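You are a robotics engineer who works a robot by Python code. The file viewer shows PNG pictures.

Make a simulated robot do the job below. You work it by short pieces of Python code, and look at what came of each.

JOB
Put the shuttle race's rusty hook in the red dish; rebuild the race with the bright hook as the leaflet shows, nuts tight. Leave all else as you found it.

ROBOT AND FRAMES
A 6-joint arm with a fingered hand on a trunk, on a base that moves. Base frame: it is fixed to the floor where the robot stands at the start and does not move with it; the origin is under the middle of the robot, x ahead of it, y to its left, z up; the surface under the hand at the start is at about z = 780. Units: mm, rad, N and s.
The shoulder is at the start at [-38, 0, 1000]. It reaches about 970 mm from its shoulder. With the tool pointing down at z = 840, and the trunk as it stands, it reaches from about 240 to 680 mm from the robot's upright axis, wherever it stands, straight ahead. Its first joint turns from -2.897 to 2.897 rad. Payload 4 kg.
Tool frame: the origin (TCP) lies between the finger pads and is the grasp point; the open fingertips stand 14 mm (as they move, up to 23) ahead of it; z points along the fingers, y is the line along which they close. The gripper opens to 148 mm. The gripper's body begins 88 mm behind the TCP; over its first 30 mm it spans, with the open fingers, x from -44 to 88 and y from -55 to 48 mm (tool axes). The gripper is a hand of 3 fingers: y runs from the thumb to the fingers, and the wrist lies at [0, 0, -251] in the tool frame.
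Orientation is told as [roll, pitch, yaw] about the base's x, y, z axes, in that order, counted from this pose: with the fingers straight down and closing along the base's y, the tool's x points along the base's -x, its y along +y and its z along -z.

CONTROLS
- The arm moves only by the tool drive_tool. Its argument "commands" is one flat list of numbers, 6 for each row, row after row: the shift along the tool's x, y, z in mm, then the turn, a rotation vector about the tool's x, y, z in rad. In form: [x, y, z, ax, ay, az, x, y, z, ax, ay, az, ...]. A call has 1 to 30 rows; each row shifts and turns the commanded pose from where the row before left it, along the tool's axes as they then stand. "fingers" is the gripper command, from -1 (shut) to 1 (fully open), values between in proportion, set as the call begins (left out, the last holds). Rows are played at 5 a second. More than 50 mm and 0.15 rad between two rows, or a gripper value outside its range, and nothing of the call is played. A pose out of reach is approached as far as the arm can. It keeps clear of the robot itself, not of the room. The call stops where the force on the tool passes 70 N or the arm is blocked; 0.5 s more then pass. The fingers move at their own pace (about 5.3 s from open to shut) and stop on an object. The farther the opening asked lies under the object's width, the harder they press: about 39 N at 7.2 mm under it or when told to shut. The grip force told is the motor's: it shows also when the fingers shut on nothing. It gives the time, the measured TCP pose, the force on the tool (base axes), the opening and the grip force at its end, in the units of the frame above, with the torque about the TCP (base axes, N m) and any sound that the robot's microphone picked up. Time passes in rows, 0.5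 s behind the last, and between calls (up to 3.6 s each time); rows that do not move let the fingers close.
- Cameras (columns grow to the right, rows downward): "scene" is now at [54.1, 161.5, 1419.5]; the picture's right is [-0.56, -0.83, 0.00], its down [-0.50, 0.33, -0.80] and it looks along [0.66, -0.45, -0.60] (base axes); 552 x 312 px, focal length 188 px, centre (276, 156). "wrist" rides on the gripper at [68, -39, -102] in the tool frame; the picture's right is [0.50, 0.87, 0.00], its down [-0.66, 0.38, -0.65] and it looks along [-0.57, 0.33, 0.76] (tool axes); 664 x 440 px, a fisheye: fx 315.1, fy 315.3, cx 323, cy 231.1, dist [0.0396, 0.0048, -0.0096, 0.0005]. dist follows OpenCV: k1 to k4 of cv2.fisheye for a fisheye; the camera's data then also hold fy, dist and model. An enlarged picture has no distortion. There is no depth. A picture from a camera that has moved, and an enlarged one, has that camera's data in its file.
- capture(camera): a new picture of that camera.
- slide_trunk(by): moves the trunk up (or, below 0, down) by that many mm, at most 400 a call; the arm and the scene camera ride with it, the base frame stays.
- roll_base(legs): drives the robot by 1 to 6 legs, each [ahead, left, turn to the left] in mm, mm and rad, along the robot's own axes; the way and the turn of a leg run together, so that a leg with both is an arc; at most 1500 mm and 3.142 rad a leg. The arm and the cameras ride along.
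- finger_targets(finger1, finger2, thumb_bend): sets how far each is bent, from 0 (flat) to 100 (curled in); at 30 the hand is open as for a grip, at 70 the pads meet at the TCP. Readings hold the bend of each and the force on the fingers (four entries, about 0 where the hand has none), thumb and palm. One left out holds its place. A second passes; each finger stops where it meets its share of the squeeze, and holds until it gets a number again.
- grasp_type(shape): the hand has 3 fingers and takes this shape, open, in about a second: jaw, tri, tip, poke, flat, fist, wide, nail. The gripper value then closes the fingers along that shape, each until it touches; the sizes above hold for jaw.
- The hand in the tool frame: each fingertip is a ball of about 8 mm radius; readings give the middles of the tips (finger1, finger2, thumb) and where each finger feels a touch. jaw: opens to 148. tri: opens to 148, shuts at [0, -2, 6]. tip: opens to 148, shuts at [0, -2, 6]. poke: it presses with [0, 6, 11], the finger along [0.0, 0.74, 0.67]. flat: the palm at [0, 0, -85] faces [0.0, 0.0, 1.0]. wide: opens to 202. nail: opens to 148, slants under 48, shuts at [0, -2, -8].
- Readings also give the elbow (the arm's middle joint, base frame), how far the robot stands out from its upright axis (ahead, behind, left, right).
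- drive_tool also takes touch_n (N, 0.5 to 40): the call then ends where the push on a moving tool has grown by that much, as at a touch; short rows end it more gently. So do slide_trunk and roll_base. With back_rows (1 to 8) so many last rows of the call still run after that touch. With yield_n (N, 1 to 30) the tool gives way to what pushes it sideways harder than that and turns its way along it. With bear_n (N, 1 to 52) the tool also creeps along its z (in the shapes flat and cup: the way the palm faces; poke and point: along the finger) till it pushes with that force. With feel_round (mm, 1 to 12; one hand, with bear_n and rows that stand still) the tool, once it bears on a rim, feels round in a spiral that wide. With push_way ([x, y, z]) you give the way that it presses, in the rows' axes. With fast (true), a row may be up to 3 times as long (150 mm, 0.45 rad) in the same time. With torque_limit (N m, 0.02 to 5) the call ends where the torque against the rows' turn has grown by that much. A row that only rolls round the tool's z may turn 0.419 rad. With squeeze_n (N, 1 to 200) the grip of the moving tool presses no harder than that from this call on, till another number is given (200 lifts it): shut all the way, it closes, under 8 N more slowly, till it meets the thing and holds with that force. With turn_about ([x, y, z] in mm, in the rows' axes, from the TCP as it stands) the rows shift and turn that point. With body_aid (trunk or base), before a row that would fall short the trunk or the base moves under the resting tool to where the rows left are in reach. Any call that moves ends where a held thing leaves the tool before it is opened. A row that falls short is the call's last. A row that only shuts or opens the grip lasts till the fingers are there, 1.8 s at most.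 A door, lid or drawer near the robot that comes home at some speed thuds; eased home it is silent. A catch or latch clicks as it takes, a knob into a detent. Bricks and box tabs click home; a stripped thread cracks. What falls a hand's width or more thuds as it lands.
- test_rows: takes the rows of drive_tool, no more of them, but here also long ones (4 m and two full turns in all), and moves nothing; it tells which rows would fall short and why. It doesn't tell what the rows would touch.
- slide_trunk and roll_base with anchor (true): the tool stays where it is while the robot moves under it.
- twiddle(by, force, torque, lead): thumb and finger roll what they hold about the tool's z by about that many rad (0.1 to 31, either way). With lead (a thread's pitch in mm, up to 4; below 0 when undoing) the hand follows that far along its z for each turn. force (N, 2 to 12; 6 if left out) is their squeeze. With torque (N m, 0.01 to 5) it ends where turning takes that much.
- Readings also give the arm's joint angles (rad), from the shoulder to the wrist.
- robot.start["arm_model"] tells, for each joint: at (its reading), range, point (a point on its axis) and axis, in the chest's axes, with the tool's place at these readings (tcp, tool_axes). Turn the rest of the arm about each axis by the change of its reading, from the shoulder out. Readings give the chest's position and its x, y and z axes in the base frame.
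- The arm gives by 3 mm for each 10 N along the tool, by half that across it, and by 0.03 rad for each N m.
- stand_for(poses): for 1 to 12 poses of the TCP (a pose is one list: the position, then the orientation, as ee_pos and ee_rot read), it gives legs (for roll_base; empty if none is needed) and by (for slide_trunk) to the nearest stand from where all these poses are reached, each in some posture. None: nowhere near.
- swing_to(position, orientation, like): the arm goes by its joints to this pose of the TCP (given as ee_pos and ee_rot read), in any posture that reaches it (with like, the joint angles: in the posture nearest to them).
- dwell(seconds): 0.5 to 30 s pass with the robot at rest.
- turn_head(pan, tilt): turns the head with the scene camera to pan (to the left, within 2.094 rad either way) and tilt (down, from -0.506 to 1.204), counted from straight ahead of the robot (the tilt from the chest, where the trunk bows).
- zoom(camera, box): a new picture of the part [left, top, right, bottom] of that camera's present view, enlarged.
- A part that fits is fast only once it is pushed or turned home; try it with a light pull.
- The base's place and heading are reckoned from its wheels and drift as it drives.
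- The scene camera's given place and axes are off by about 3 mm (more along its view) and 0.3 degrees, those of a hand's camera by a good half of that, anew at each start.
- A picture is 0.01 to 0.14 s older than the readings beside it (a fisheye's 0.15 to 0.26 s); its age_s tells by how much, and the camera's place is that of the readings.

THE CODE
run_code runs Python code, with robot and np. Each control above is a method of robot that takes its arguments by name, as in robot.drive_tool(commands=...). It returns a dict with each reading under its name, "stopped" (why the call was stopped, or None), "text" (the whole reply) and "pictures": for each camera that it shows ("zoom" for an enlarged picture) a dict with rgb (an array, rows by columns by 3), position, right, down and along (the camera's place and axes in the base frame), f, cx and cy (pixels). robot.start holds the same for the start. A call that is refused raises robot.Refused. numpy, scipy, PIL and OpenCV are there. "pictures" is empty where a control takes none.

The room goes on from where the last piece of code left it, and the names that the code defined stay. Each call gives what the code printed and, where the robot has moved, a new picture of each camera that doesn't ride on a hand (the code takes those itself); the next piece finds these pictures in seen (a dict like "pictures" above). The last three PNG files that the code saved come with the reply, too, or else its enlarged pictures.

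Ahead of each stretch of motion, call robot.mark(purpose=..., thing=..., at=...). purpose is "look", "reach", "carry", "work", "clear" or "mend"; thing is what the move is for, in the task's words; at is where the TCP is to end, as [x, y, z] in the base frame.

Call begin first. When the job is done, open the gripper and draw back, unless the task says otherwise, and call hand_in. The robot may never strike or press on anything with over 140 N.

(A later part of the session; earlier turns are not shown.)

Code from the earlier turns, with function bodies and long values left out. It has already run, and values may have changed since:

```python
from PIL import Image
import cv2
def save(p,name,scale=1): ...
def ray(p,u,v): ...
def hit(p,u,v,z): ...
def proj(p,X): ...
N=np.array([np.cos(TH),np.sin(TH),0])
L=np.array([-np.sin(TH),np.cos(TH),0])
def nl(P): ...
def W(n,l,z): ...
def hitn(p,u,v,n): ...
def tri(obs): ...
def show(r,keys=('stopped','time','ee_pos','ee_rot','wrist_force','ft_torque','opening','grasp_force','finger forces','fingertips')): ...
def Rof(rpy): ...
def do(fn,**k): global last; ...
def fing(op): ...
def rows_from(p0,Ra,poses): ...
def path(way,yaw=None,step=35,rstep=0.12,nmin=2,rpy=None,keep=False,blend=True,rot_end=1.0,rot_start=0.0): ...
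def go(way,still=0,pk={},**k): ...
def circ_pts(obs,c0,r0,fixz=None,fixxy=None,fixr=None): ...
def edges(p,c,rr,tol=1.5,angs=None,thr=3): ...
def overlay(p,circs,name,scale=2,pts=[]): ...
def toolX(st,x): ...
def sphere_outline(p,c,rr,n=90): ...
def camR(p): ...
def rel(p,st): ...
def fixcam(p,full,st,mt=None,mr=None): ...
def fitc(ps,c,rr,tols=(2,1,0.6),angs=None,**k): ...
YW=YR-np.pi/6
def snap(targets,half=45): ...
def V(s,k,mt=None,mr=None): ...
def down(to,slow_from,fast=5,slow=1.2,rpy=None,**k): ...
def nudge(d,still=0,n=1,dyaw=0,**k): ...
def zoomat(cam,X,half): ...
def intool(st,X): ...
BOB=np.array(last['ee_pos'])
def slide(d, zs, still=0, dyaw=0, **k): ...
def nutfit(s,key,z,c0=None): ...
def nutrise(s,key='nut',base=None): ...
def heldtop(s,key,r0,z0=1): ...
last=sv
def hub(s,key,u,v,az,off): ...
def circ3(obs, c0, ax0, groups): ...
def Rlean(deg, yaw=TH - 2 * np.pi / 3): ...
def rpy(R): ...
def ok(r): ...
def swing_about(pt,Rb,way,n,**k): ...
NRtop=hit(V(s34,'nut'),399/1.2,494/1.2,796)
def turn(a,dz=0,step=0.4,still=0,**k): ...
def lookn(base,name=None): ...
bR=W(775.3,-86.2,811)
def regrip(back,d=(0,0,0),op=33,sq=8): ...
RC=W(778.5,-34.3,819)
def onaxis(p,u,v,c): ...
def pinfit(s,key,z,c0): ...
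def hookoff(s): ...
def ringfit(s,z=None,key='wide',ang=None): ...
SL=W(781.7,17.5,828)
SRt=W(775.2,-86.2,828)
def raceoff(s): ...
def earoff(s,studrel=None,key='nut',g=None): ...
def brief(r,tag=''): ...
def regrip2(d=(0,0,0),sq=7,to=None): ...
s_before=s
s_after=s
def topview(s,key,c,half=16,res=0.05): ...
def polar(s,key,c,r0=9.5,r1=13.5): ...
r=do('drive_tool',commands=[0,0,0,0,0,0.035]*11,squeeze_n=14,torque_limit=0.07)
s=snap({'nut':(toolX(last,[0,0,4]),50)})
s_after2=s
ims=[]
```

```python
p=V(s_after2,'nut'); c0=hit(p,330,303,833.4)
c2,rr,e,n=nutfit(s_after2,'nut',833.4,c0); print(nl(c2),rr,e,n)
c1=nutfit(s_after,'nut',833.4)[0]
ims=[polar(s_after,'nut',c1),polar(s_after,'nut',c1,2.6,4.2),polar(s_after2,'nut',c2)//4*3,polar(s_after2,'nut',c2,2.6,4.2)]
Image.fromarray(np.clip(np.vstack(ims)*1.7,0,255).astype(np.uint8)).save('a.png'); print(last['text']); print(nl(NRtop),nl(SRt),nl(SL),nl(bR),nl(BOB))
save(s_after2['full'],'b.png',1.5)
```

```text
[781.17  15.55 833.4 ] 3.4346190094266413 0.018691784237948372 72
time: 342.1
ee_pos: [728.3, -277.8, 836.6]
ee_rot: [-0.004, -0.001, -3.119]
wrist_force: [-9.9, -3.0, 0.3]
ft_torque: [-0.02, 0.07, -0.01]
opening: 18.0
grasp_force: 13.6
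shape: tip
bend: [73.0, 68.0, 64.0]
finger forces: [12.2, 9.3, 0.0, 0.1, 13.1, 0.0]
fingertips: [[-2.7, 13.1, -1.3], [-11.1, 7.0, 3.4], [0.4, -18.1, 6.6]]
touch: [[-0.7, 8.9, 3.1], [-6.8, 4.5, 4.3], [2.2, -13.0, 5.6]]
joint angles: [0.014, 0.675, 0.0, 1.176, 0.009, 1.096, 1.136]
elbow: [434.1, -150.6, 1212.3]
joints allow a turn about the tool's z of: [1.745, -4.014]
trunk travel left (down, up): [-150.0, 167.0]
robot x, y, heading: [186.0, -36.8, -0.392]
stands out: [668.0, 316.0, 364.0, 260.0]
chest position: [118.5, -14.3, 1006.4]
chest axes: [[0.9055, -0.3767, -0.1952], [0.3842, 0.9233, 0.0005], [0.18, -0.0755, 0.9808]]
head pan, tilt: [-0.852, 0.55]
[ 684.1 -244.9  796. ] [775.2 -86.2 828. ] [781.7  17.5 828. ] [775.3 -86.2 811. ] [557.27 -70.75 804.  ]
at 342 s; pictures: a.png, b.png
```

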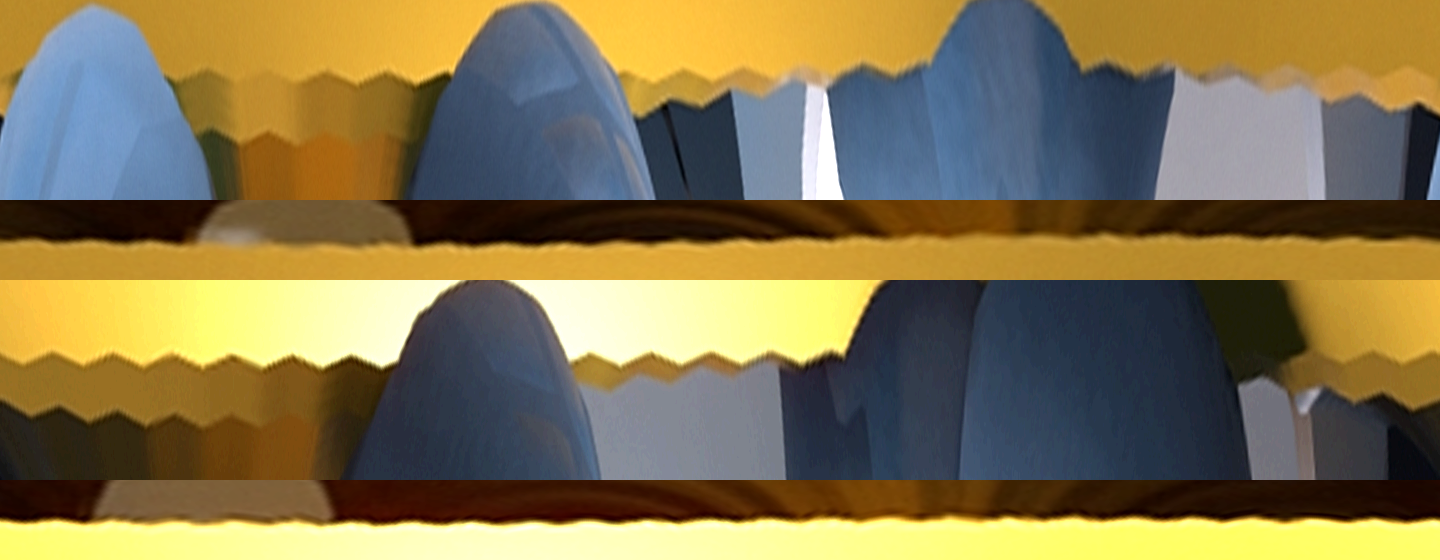

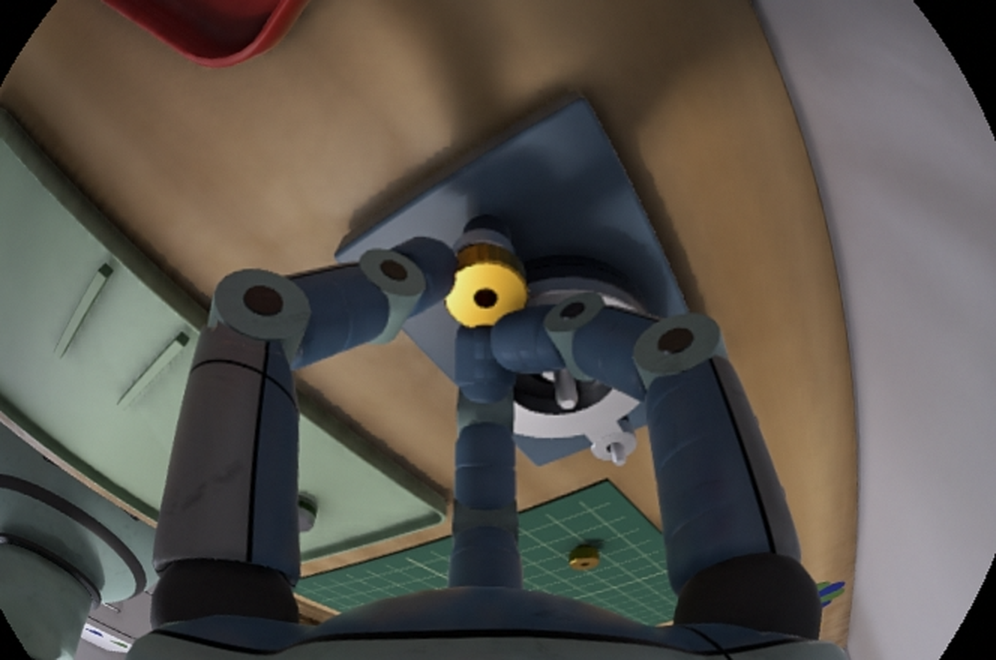

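```python
robot.mark(purpose='clear',thing='left nut',at=[float(x) for x in W(781.7,17.5,865)])
r=do('drive_tool',commands=[0.]*6,fingers=fing(34)); brief(r,'open'); assert not r['stopped']
print(r['fingertips'])
p0=np.array(last['ee_pos'])
tg=NRtop+[0,0,26]
robot.mark(purpose='reach',thing='right nut',at=[float(x) for x in NRtop+[0,0,2.8]])
r=go([p0+[0,0,34],W(720,-170,868),tg+[0,0,18],tg],yaw=YW,step=30,rstep=0.14,rot_start=0.04,rot_end=0.95,still=2); brief(r,'above')
s80=snap({'nut':NRtop})
save(s80['nut'],'a.png'); save(s80['full'],'b.png',1.5)
```

```text
open | stop: None | nl [780.69  14.76 835.6 ] yaw -3.119 F [-3.62, -1.53, 1.53] T [0.0, 0.0, -0.02] op 34.4 ff [0.0, 0.1, 0.0, 0.1, 0.0, 0.0] []
[[22.8, 12.6, 6.3], [-21.1, 11.6, 6.0], [-0.7, -24.8, 5.0]]
above | stop: None | nl [ 687.53 -243.72  822.8 ] yaw -0.962 F [0.42, 0.08, -0.11] T [0.02, 0.01, 0.02] op 33.9 ff [0.0, 0.0, 0.0, 0.1, 0.0, 0.1] []
at 348 s; pictures: scene, a.png, b.png
```

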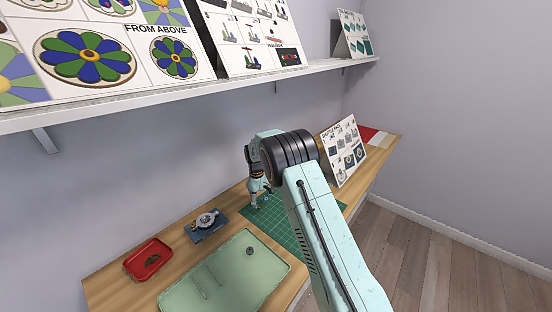

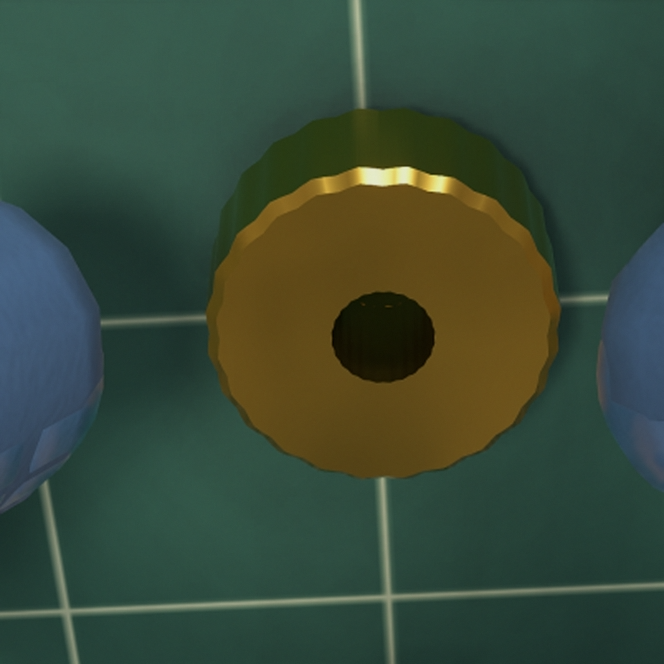

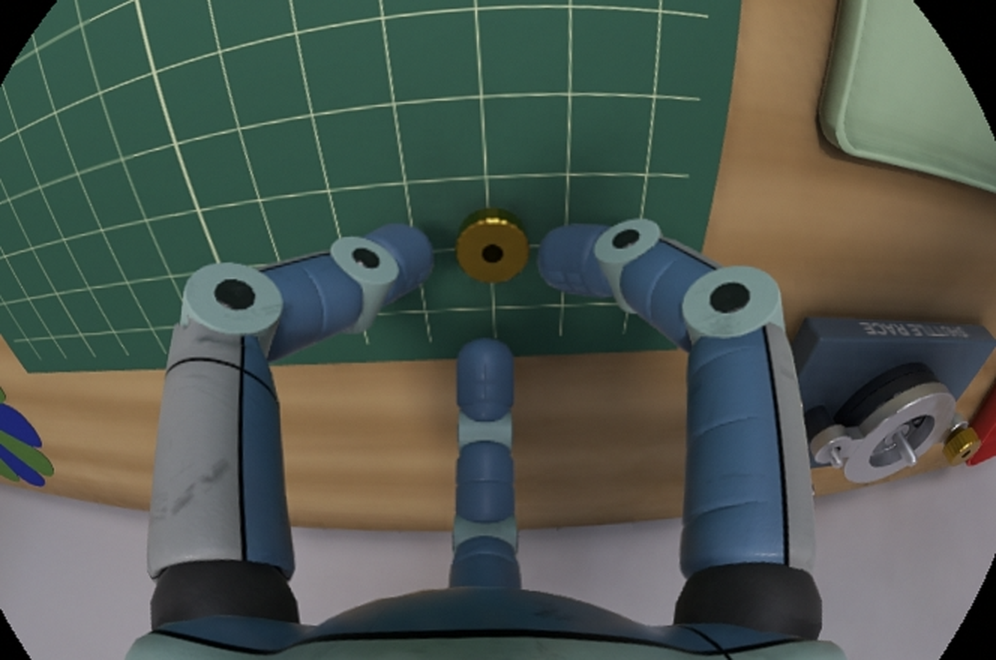

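```python
p=V(s80,'nut'); c0=hit(p,383,337,796)
c,rr,e,n=nutfit(s80,'nut',796,c0); print(nl(c),rr,e,n, 'rel',nl(c-last['ee_pos']))
o=p['position']; t=3.43/rr; c_=o+t*(c-o); print('by size',nl(c_), 'rel',nl(c_-last['ee_pos']))
s81=snap({'race':(RC,55)}); save(s81['race'],'a.png',1.3)
S81=zoomat('scene',RC,36); save(S81,'b.png',2)
```

```text
[ 683.95 -241.53  796.  ] 3.4136400137754115 0.02071765698640826 72 rel [ -3.58   2.19 -26.8 ]
by size [ 684.31 -241.53  795.38] rel [ -3.22   2.19 -27.42]
at 348 s; pictures: a.png, b.png
```

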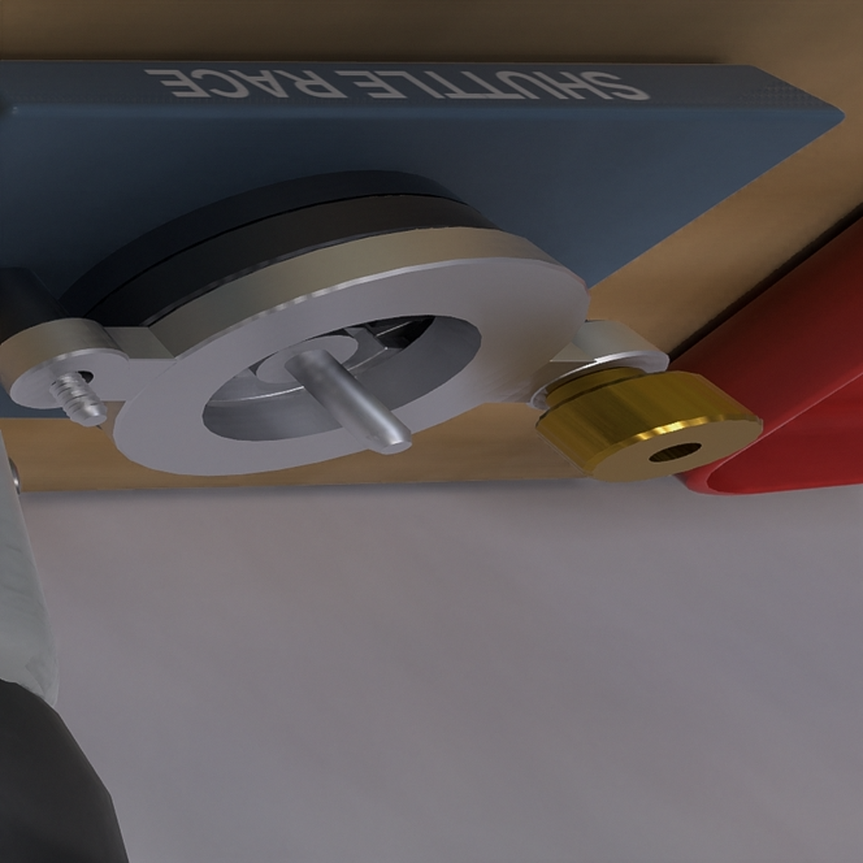

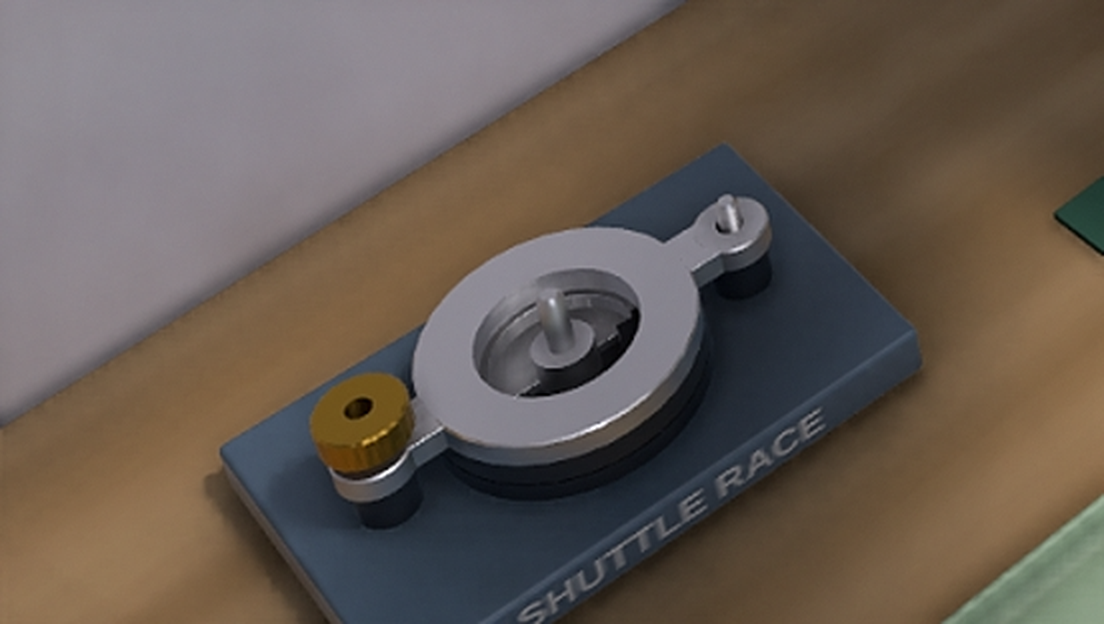

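```python
r=slide([-3.0,1.9],[-3,-4,-5,-4.5,-3.5,-2.2,-1.2,-0.6],still=2,touch_n=3); brief(r,'down')
s82=snap({'nut':(toolX(last,[0,0,4]),50)})
c,rr,e,n=nutfit(s82,'nut',795.7); o=V(s82,'nut')['position']; c_=o+3.43/rr*(c-o)
print(nl(c),rr,e,n,'rel',nl(c-last['ee_pos']),'by size',nl(c_-last['ee_pos']))
save(s82['nut'],'a.png')
```

```text
down | stop: None | nl [ 683.57 -240.57  798.2 ] yaw -0.964 F [-0.16, 0.17, -0.01] T [0.01, 0.02, 0.01] op 33.9 ff [0.0, 0.0, 0.0, 0.0, 0.1, 0.0] []
[ 683.09 -240.41  795.7 ] 3.4240712291345385 0.02173502050539322 72 rel [-0.48  0.16 -2.5 ] by size [-0.35  0.15 -2.68]
at 350 s; pictures: scene, a.png
```

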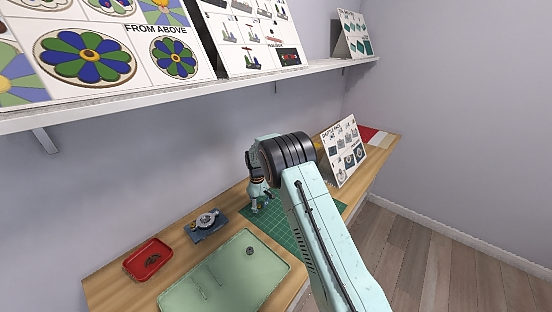

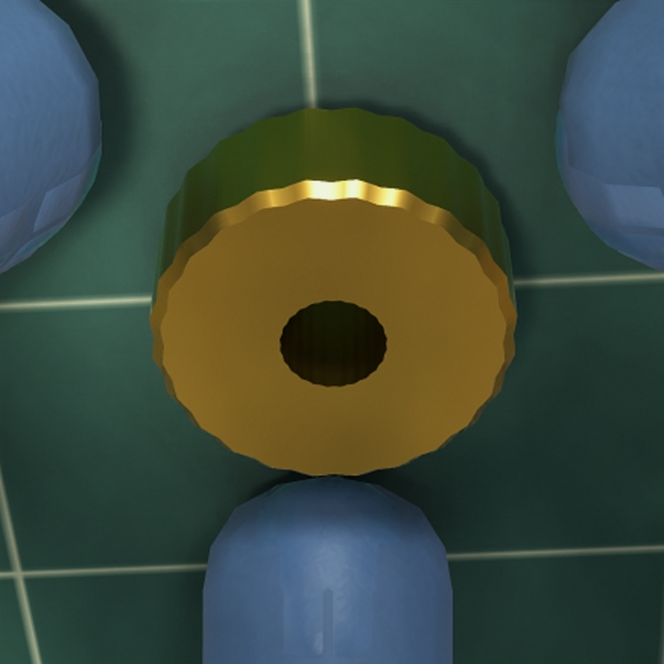

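```python
r=nudge([-0.3,0.1,-0.2],still=4,fingers=-1,squeeze_n=5); brief(r,'grip'); print(r['fingertips'],r['touch'])
s83=snap({'nut':(toolX(last,[0,0,4]),50)})
print(heldtop(s83,'nut',3.43,2.5)); save(s83['nut'],'a.png')
```

```text
grip | stop: None | nl [ 683.51 -239.62  798.3 ] yaw -0.964 F [-0.06, -0.19, 0.7] T [-0.03, 0.01, 0.02] op 19.0 ff [4.0, 3.9, 0.0, 0.0, 4.5, 0.0] []
[[14.9, 10.0, 4.3], [-15.0, 8.3, 5.7], [0.1, -16.1, 5.9]] [[10.4, 6.8, 6.9], [-9.1, 5.8, 5.8], [1.5, -10.7, 7.0]]
(array([0.28, 0.47, 2.08]), np.float64(3.4245453820375014), np.float64(0.020413381853610524), 72)
at 353 s; pictures: scene, a.png
```

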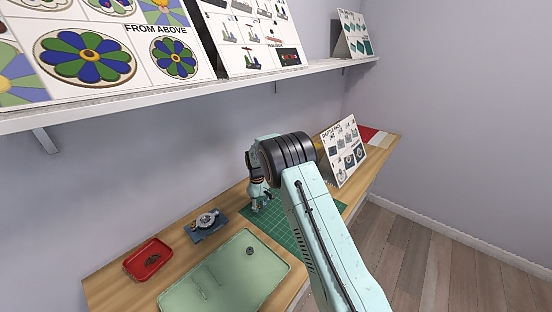

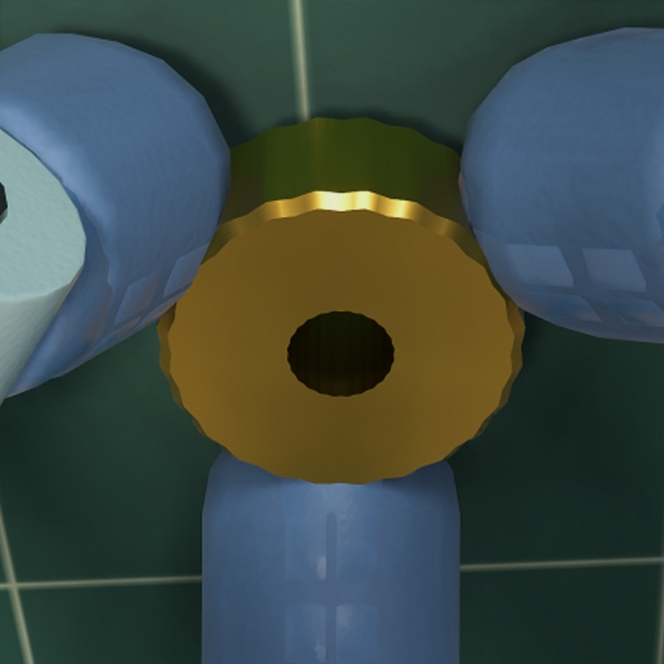

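```python
p0=np.array(last['ee_pos'])
way=[p0+[0,0,40],W(735,-150,866),SRt+[0,0,35],SRt+[0,0,23]]
YT2=0.62
c=path(way,yaw=YT2,step=22,rstep=0.12,rot_start=0.05,rot_end=0.98)
t=robot.test_rows(commands=c); print(len(c)//6,t['text'])
if 'short' not in t['text'] or 'no row' in t['text'] or 'none' in t['text'].lower():
    robot.mark(purpose='carry',thing='right nut',at=[float(x) for x in SRt+[0,0,11]])
    r=do('drive_tool',commands=c+[0.]*12); brief(r,'above')
    s84=snap({'nut':(toolX(last,[0,0,12]),62)})
    save(s84['nut'],'a.png',1.4)
    print(r['text'])
```

```text
17 every row is in reach
fingertips at the last pose, as now bent (base frame): [[668.0, -370.0, 846.0], [693.0, -353.0, 845.0], [695.0, -382.0, 845.0]]
above | stop: None | nl [774.69 -86.97 850.7 ] yaw 0.62 F [0.02, -0.03, -0.48] T [0.02, -0.03, 0.01] op 18.0 ff [4.6, 4.1, 0.0, 0.1, 4.6, 0.0] []
time: 356.5
ee_pos: [686.8, -368.8, 850.7]
ee_rot: [0.005, -0.001, 0.62]
wrist_force: [-0.6, 0.7, 0.0]
mean force: [0.02, -0.03, -0.48]
ft_torque: [0.02, -0.03, 0.01]
opening: 18.0
grasp_force: 5.6
shape: tip
bend: [65.0, 65.0, 66.0]
finger forces: [4.6, 4.1, 0.0, 0.1, 4.6, 0.0]
fingertips: [[15.4, 9.1, 6.1], [-13.8, 9.4, 4.6], [0.1, -16.1, 5.9]]
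touch: [[9.5, 6.5, 5.9], [-8.9, 7.2, 5.9], [0.9, -10.0, 5.6]]
joint angles: [0.182, 0.675, 0.0, 1.134, 0.042, 1.141, -2.782]
elbow: [411.1, -187.0, 1212.8]
joints allow a turn about the tool's z of: [5.76, -0.175]
trunk travel left (down, up): [-150.0, 167.0]
robot x, y, heading: [186.2, -36.8, -0.392]
stands out: [648.0, 316.0, 365.0, 260.0]
chest position: [119.9, -13.9, 1006.2]
chest axes: [[0.9054, -0.3764, -0.1962], [0.3839, 0.9234, 0.0], [0.1811, -0.0753, 0.9806]]
head pan, tilt: [-0.852, 0.55]
at 357 s; pictures: scene, a.png
```

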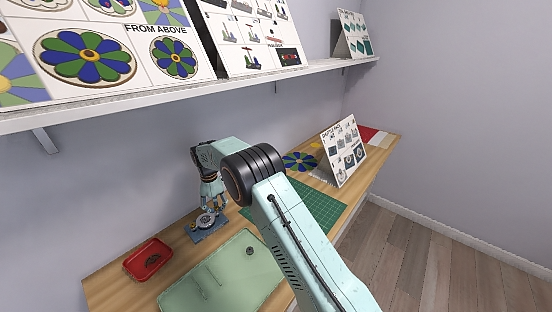

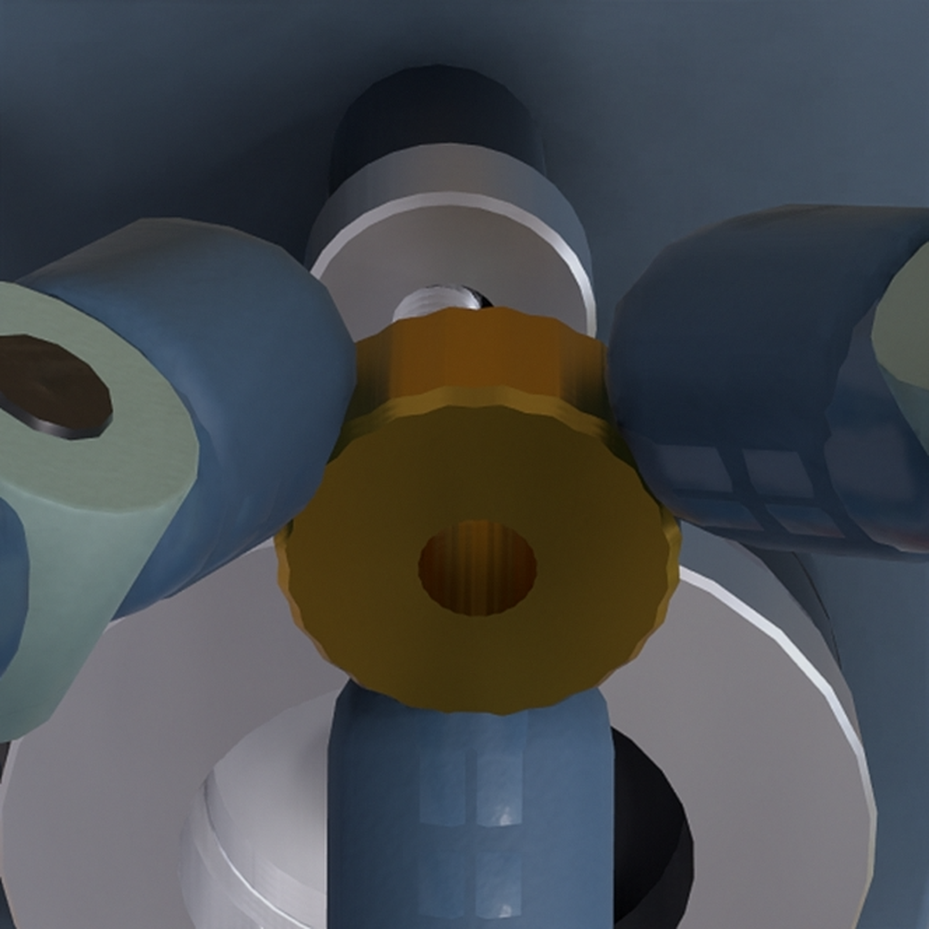

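```python
p=V(s84,'nut')
g=hit(p,450/1.4,322/1.4,819.3); print(nl(g))
ce,d=earoff(s84,g=g)
# stud relative to the ear, from the picture taken over the mat
p2=V(s81,'race')
g2=hit(p2,69/1.3,377/1.3,819.3)
ce2,rr,e,n=fitc([p2],g2,9.6,tols=(1.5,1,.6),fixz=819.3); print('ear2',nl(ce2),rr,e,n)
for z in (827,828,829): print(z,nl(hit(p2,93/1.3,420/1.3,z)-ce2))
# post foot and stud foot in this picture
az=np.degrees(np.arctan2((p['position']-ce)@L,(p['position']-ce)@N))
sf=hit(p,438/1.4,322/1.4,819.3); print('stud foot',nl(sf-ce))
overlay(p,[(ce,9.6),(ce,3.8),(sf,3.0)],'a.png',2)
zz=robot.zoom(camera='wrist',box=[296,130,346,180])['pictures']['zoom']; save(zz,'b.png',1.3)
S84=zoomat('scene',SRt,24); save(S84,'c.png',2)
```

```text
[775.49 -86.42 819.3 ]
ear [776.29 -86.02 819.3 ] 0.174 52 held [0.4  0.67 2.53] d [  2.44   0.87 -14.88]
ear2 [776.72 -83.02 819.3 ] 10.224418652645495 0.10222903007322426 56
827 [2.05 0.41 7.7 ]
828 [ 0.34 -1.18  8.7 ]
829 [-1.38 -2.76  9.7 ]
stud foot [ 0.   -0.44  0.  ]
at 357 s; pictures: a.png, b.png, c.png
```

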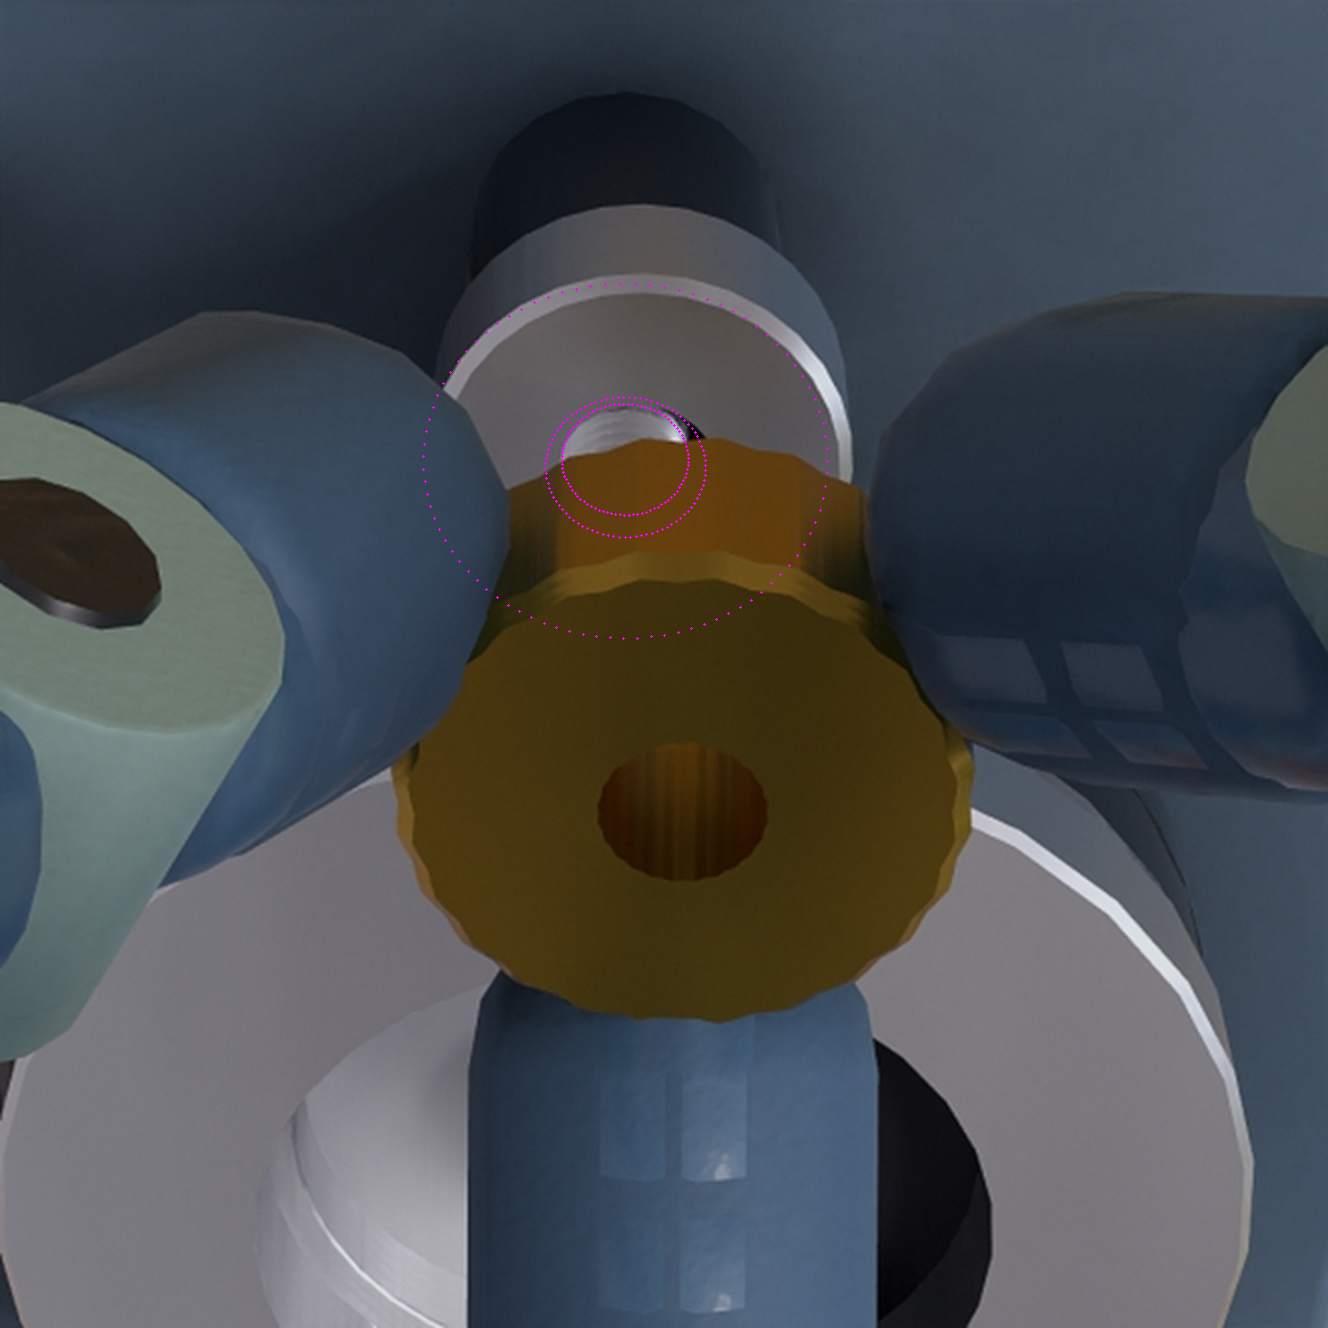

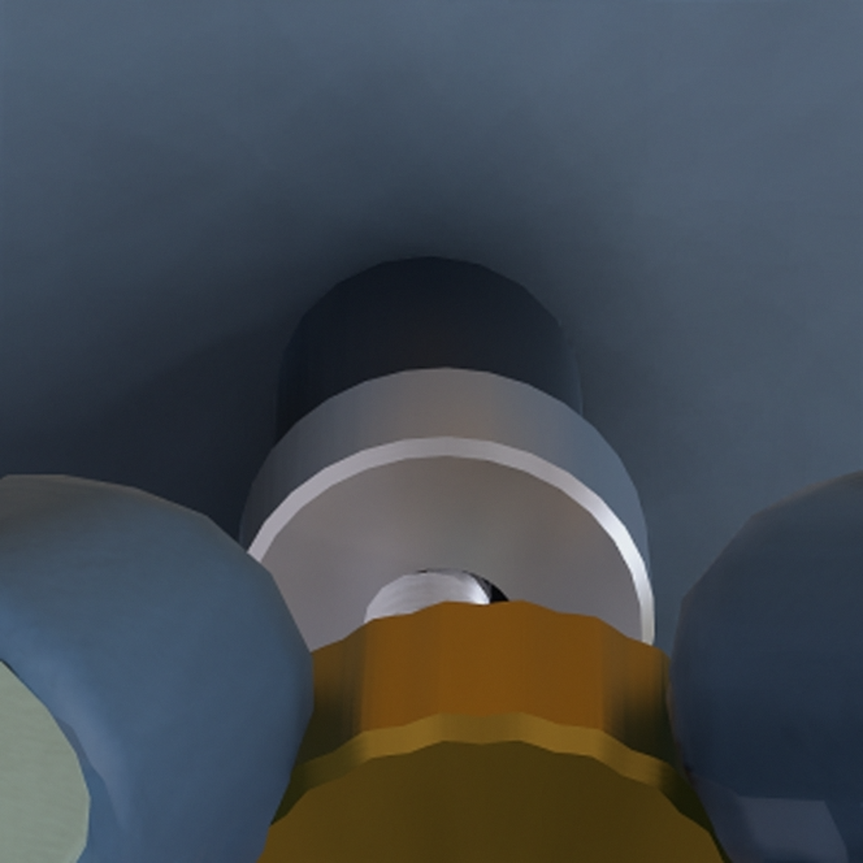

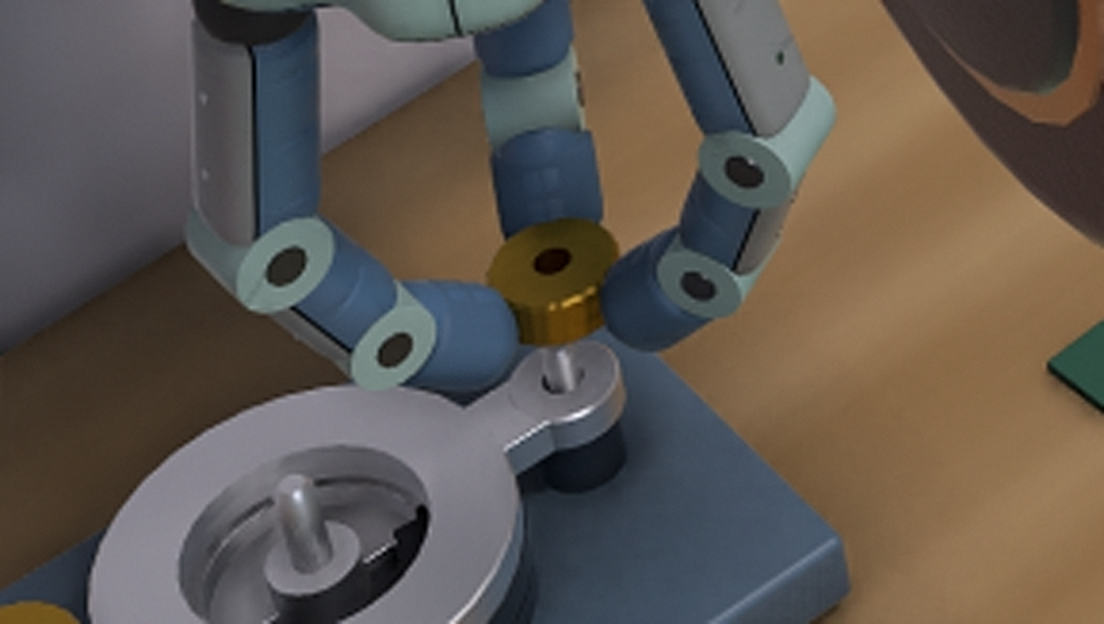

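```python
ce1,rr,e,n=fitc([p],g,9.3,tols=(.5,.35,.3),fixz=819.3,angs=az+np.arange(-65,66,2.5)); print('ear',nl(ce1),rr,e,n)
REAR=rr; srelR=sf-ce1; print('stud rel',nl(srelR))
r=slide([2.0,0.3],[-1.5,-1.5,-1.0],still=2); brief(r,'down')
s85=snap({'nut':(toolX(last,[0,0,12]),62)}); p=V(s85,'nut')
save(s85['nut'],'a.png',1.4)
S85=zoomat('scene',SRt,24); save(S85,'c.png',2)
```

```text
ear [775.28 -87.24 819.3 ] 8.865239277374421 0.06895653961372172 40
stud rel [1.02 0.78 0.  ]
down | stop: None | nl [775.69 -86.24 846.4 ] yaw 0.62 F [-0.15, -0.1, -0.41] T [0.03, 0.0, 0.03] op 18.0 ff [4.6, 4.2, 0.0, 0.0, 4.5, 0.0] []
at 358 s; pictures: scene, a.png, c.png
```

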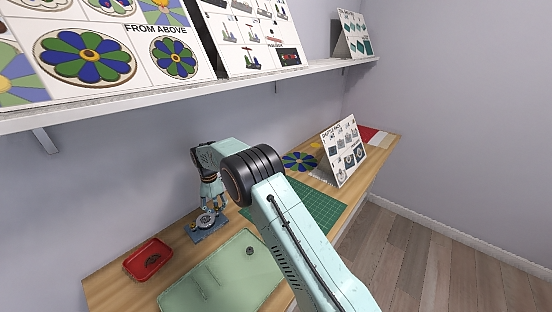

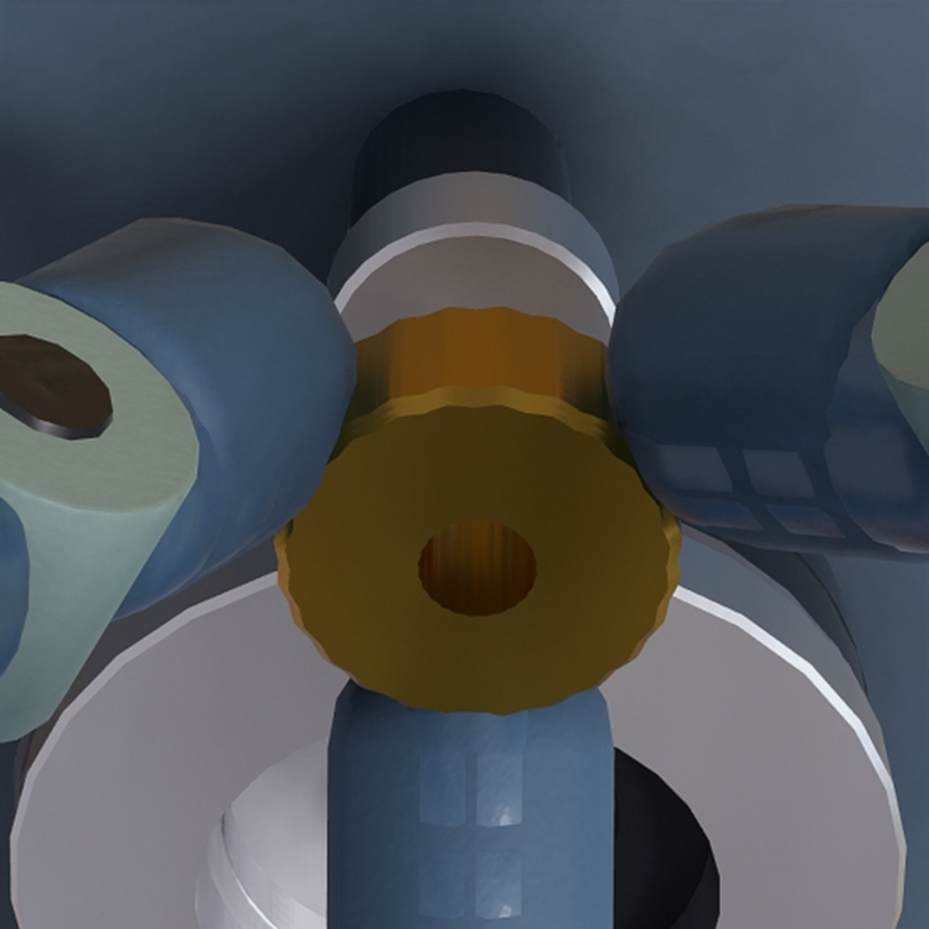

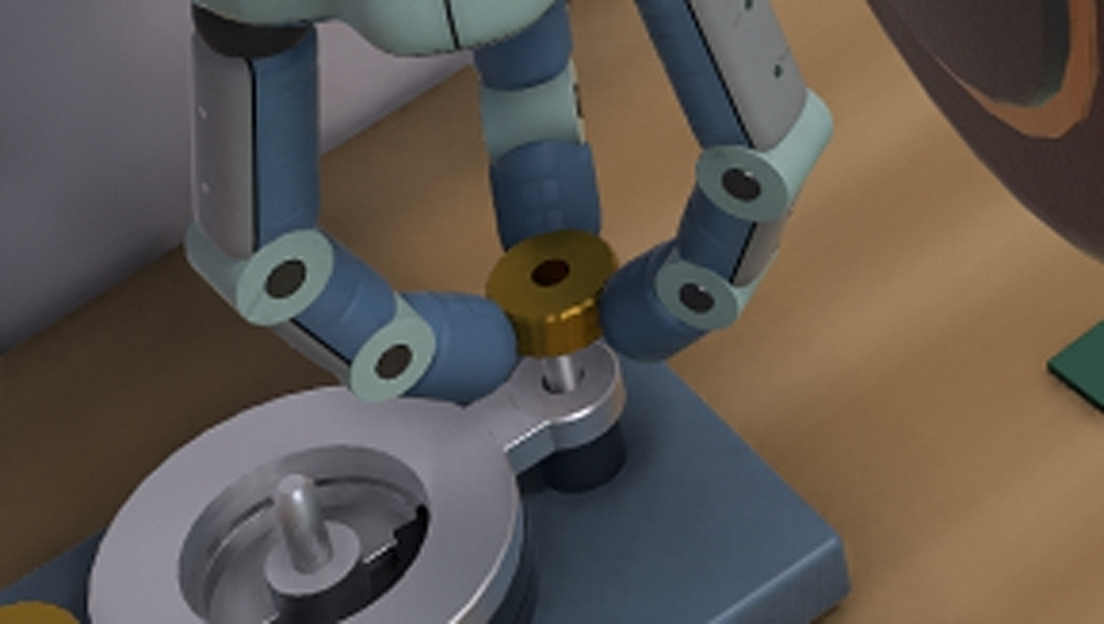

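```python
p84=V(s84,'nut'); p85=V(s85,'nut')
def earfit(p,apex):
    A=hit(p,apex[0],apex[1],819.3); dirn=p['position']-A; dirn[2]=0; dirn/=np.linalg.norm(dirn)
    g=A-9.4*dirn; az=np.degrees(np.arctan2(dirn@L,dirn@N))
    return fitc([p],g,9.4,tols=(.45,.35,.3),fixz=819.3,fixr=9.4,angs=az+np.arange(-55,56,2.5))
e84=earfit(p84,(450/1.4,205/1.4)); e85=earfit(p85,(473/1.4,236/1.4))
print(nl(e84[0]),e84[1:],nl(e85[0]),e85[1:])
srelR=sf-e84[0]; print('srel',nl(srelR))
ht=heldtop(s85,'nut',3.43,2.5)[0]; nb_=toolX(s85['st'],ht+[0,0,14]); print(ht,nl(e85[0]+srelR-nb_))
overlay(p85,[(e85[0],9.4),(e85[0]+srelR+[0,0,-25.3],8)],'a.png',1.5)
print(np.array(s85['st']['ee_rot']))
```

```text
[775.66 -85.74 819.3 ] (9.4, np.float64(0.01727482811274328), 45) [774.96 -85.02 819.3 ] (9.4, np.float64(0.015412040638217661), 45)
srel [ 0.64 -0.73  0.  ]
[0.41 0.67 2.52] [  0.76   0.41 -10.58]
[ 0.01 -0.    0.62]
at 358 s; pictures: a.png
```

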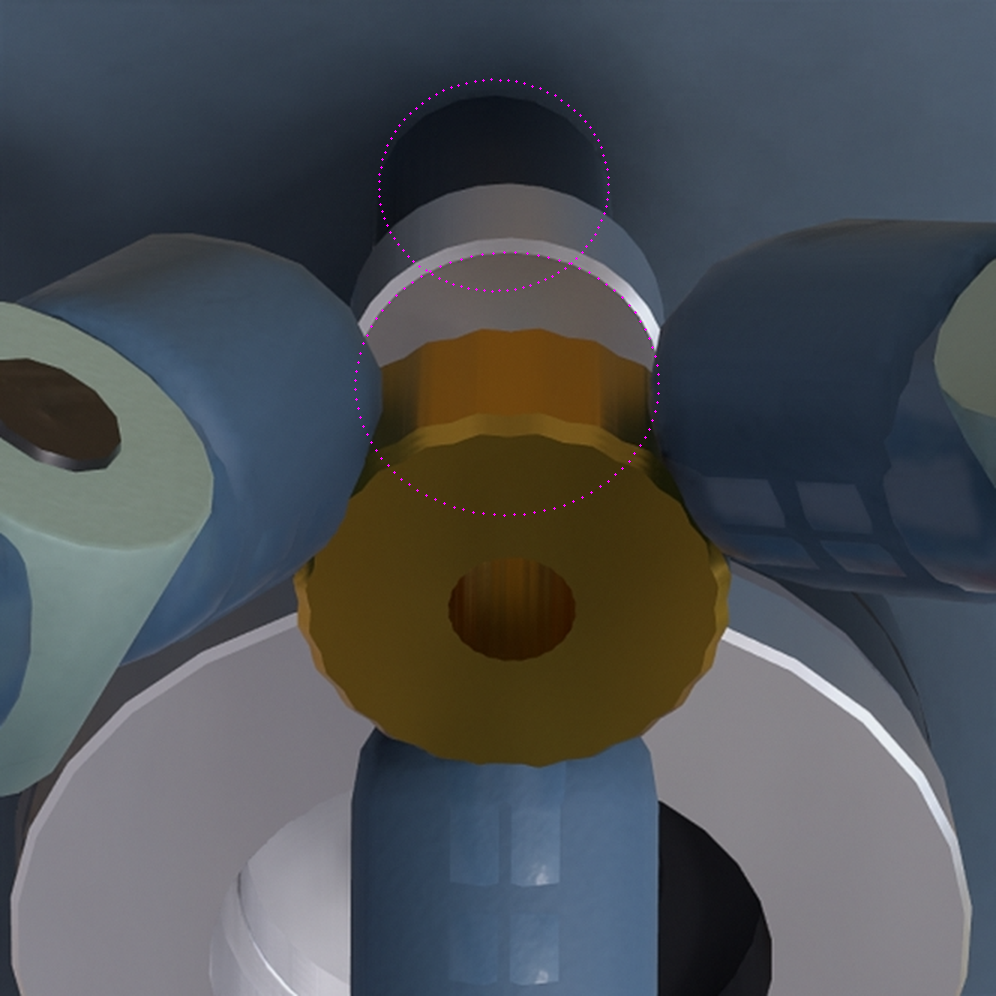

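```python
r=slide([0.55,0.3],[-0.8]*12,touch_n=2); brief(r,'on'); print(r['fingertips'])
s86=snap({'nut':(toolX(last,[0,0,8]),56)})
try:
    ht=heldtop(s86,'nut',3.43,2.5); print(ht, 'top z',toolX(last,ht[0])[2])
except Exception as ex: print(ex)
save(s86['nut'],'a.png',1.2)
S86=zoomat('scene',SRt,24); save(S86,'c.png',2)
```

```text
on | stop: None | nl [777.05 -86.13 837.9 ] yaw 0.62 F [0.5, -0.5, 0.1] T [-0.02, -0.04, -0.04] op 18.1 ff [4.2, 4.1, 0.0, 0.0, 4.6, 0.1] []
[[15.3, 9.1, 5.9], [-14.9, 9.0, 6.3], [0.1, -16.1, 5.9]]
(array([0.41, 0.69, 2.24]), np.float64(3.4276302621573405), np.float64(0.017177311079083157), 72) top z 835.6581186543426
at 360 s; pictures: scene, a.png, c.png
```

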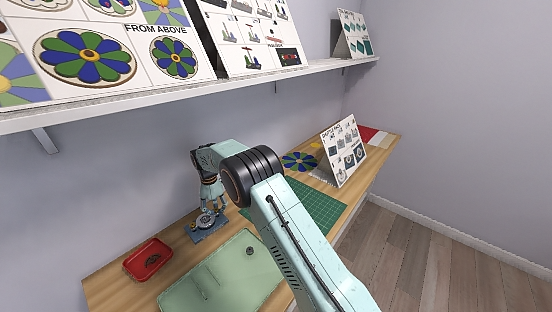

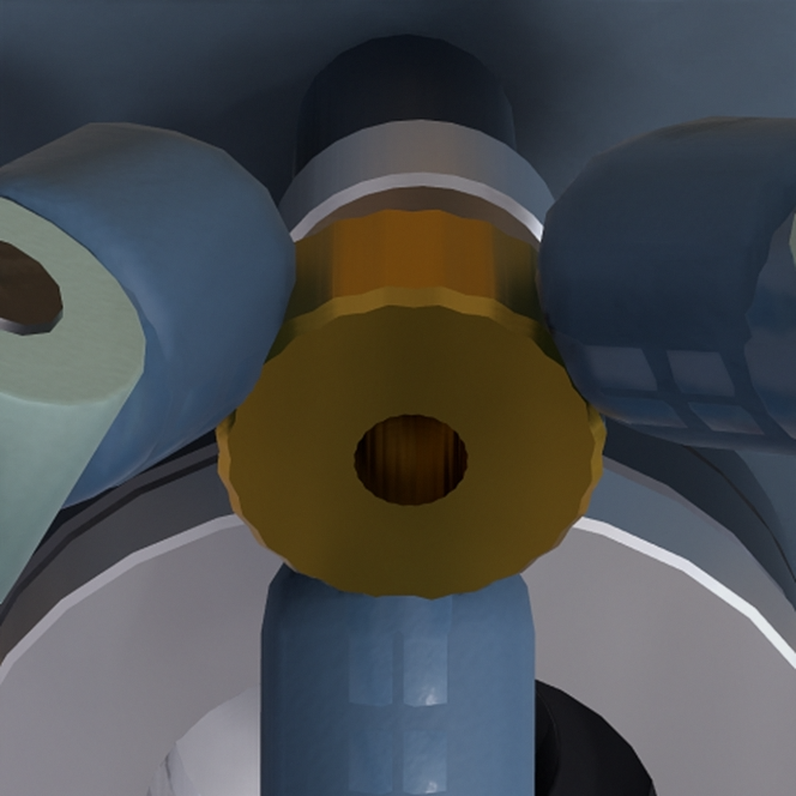

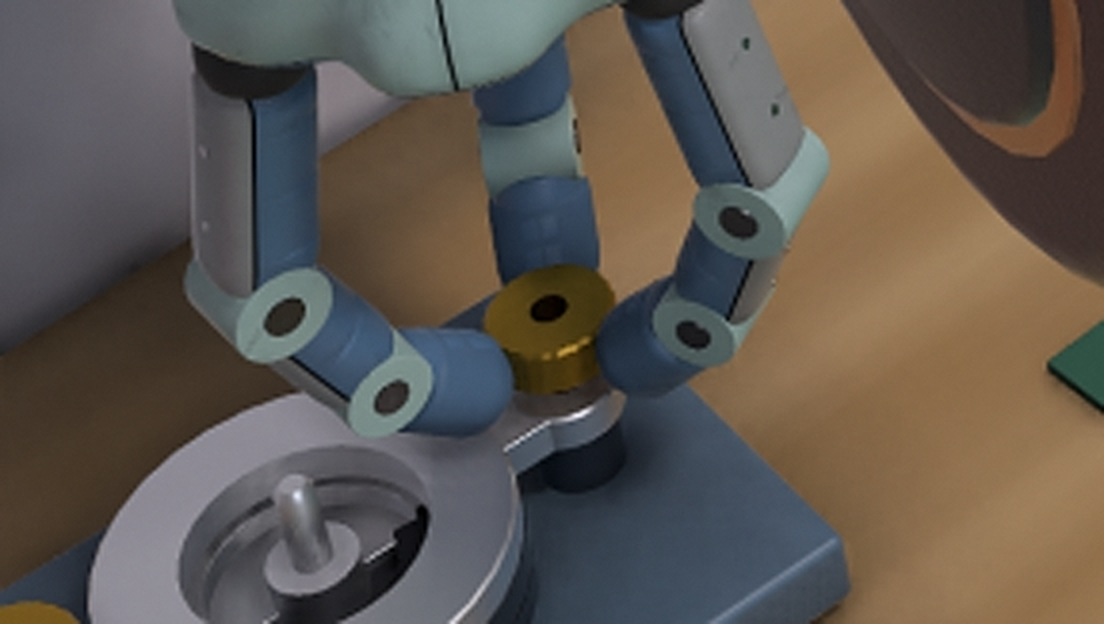

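```python
robot.mark(purpose='work',thing='right nut',at=[float(x) for x in SRt+[0,0,8]])
r=do('drive_tool',commands=[0.]*6+[0,0,0,0,0,3.8/13]*13,bear_n=2.5,squeeze_n=6,torque_limit=0.15); brief(r,'stroke1'); print(r['fingertips']); print(r['text'].splitlines()[-1])
s87=lookn(bR,'a.png')
```

```text
stroke1 | stop: None | nl [774.91 -85.37 836.8 ] yaw 3.1 F [-0.4, 1.7, 3.0] T [0.05, 0.01, 0.02] op 17.3 ff [5.3, 5.6, 0.0, 0.0, 6.8, 0.0] []
[[15.3, 9.1, 5.9], [-14.1, 7.9, 6.7], [0.1, -16.1, 5.9]]
head pan, tilt: [-0.852, 0.55]
fit failed 'NoneType' object is not subscriptable
at 363 s; pictures: scene, a.png
```

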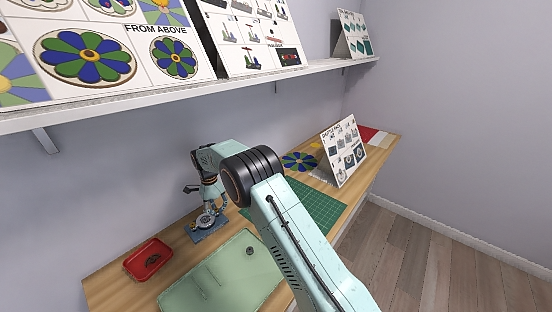

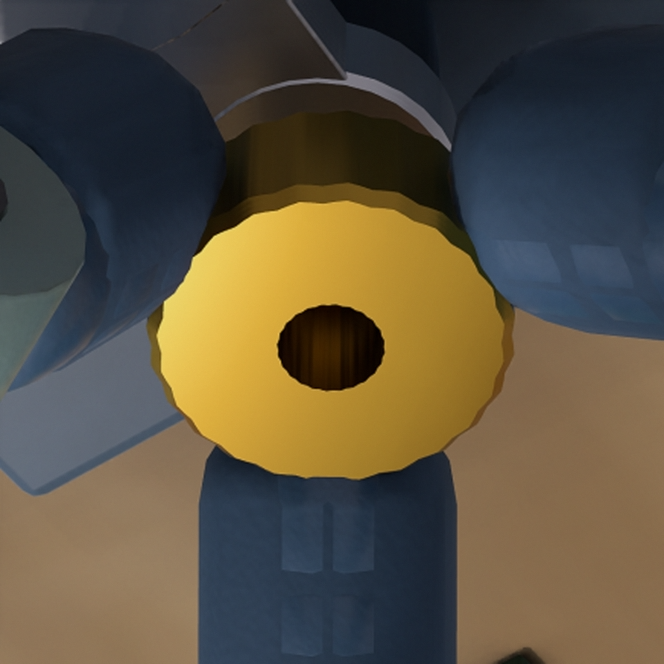

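```python
print('before',heldtop(s87,'nut',3.43,2)[0])
r=slide([0,0],[0.7,0.7,0.5],still=2); brief(r,'pull')
s88=snap({'nut':(toolX(last,[0,0,4]),50)}); ht=heldtop(s88,'nut',3.43,2)[0]; print(ht,toolX(last,ht)[2]); save(s88['nut'],'a.png')
```

```text
before [-0.   -0.01  2.73]
pull | stop: None | nl [775.45 -85.91 838.2 ] yaw 3.103 F [-0.88, 3.01, -0.81] T [0.04, -0.01, 0.02] op 17.3 ff [5.0, 5.1, 0.1, 0.0, 7.2, 0.0] []
[-0.01 -0.01  3.24] 834.9601321772295
at 365 s; pictures: scene, a.png
```

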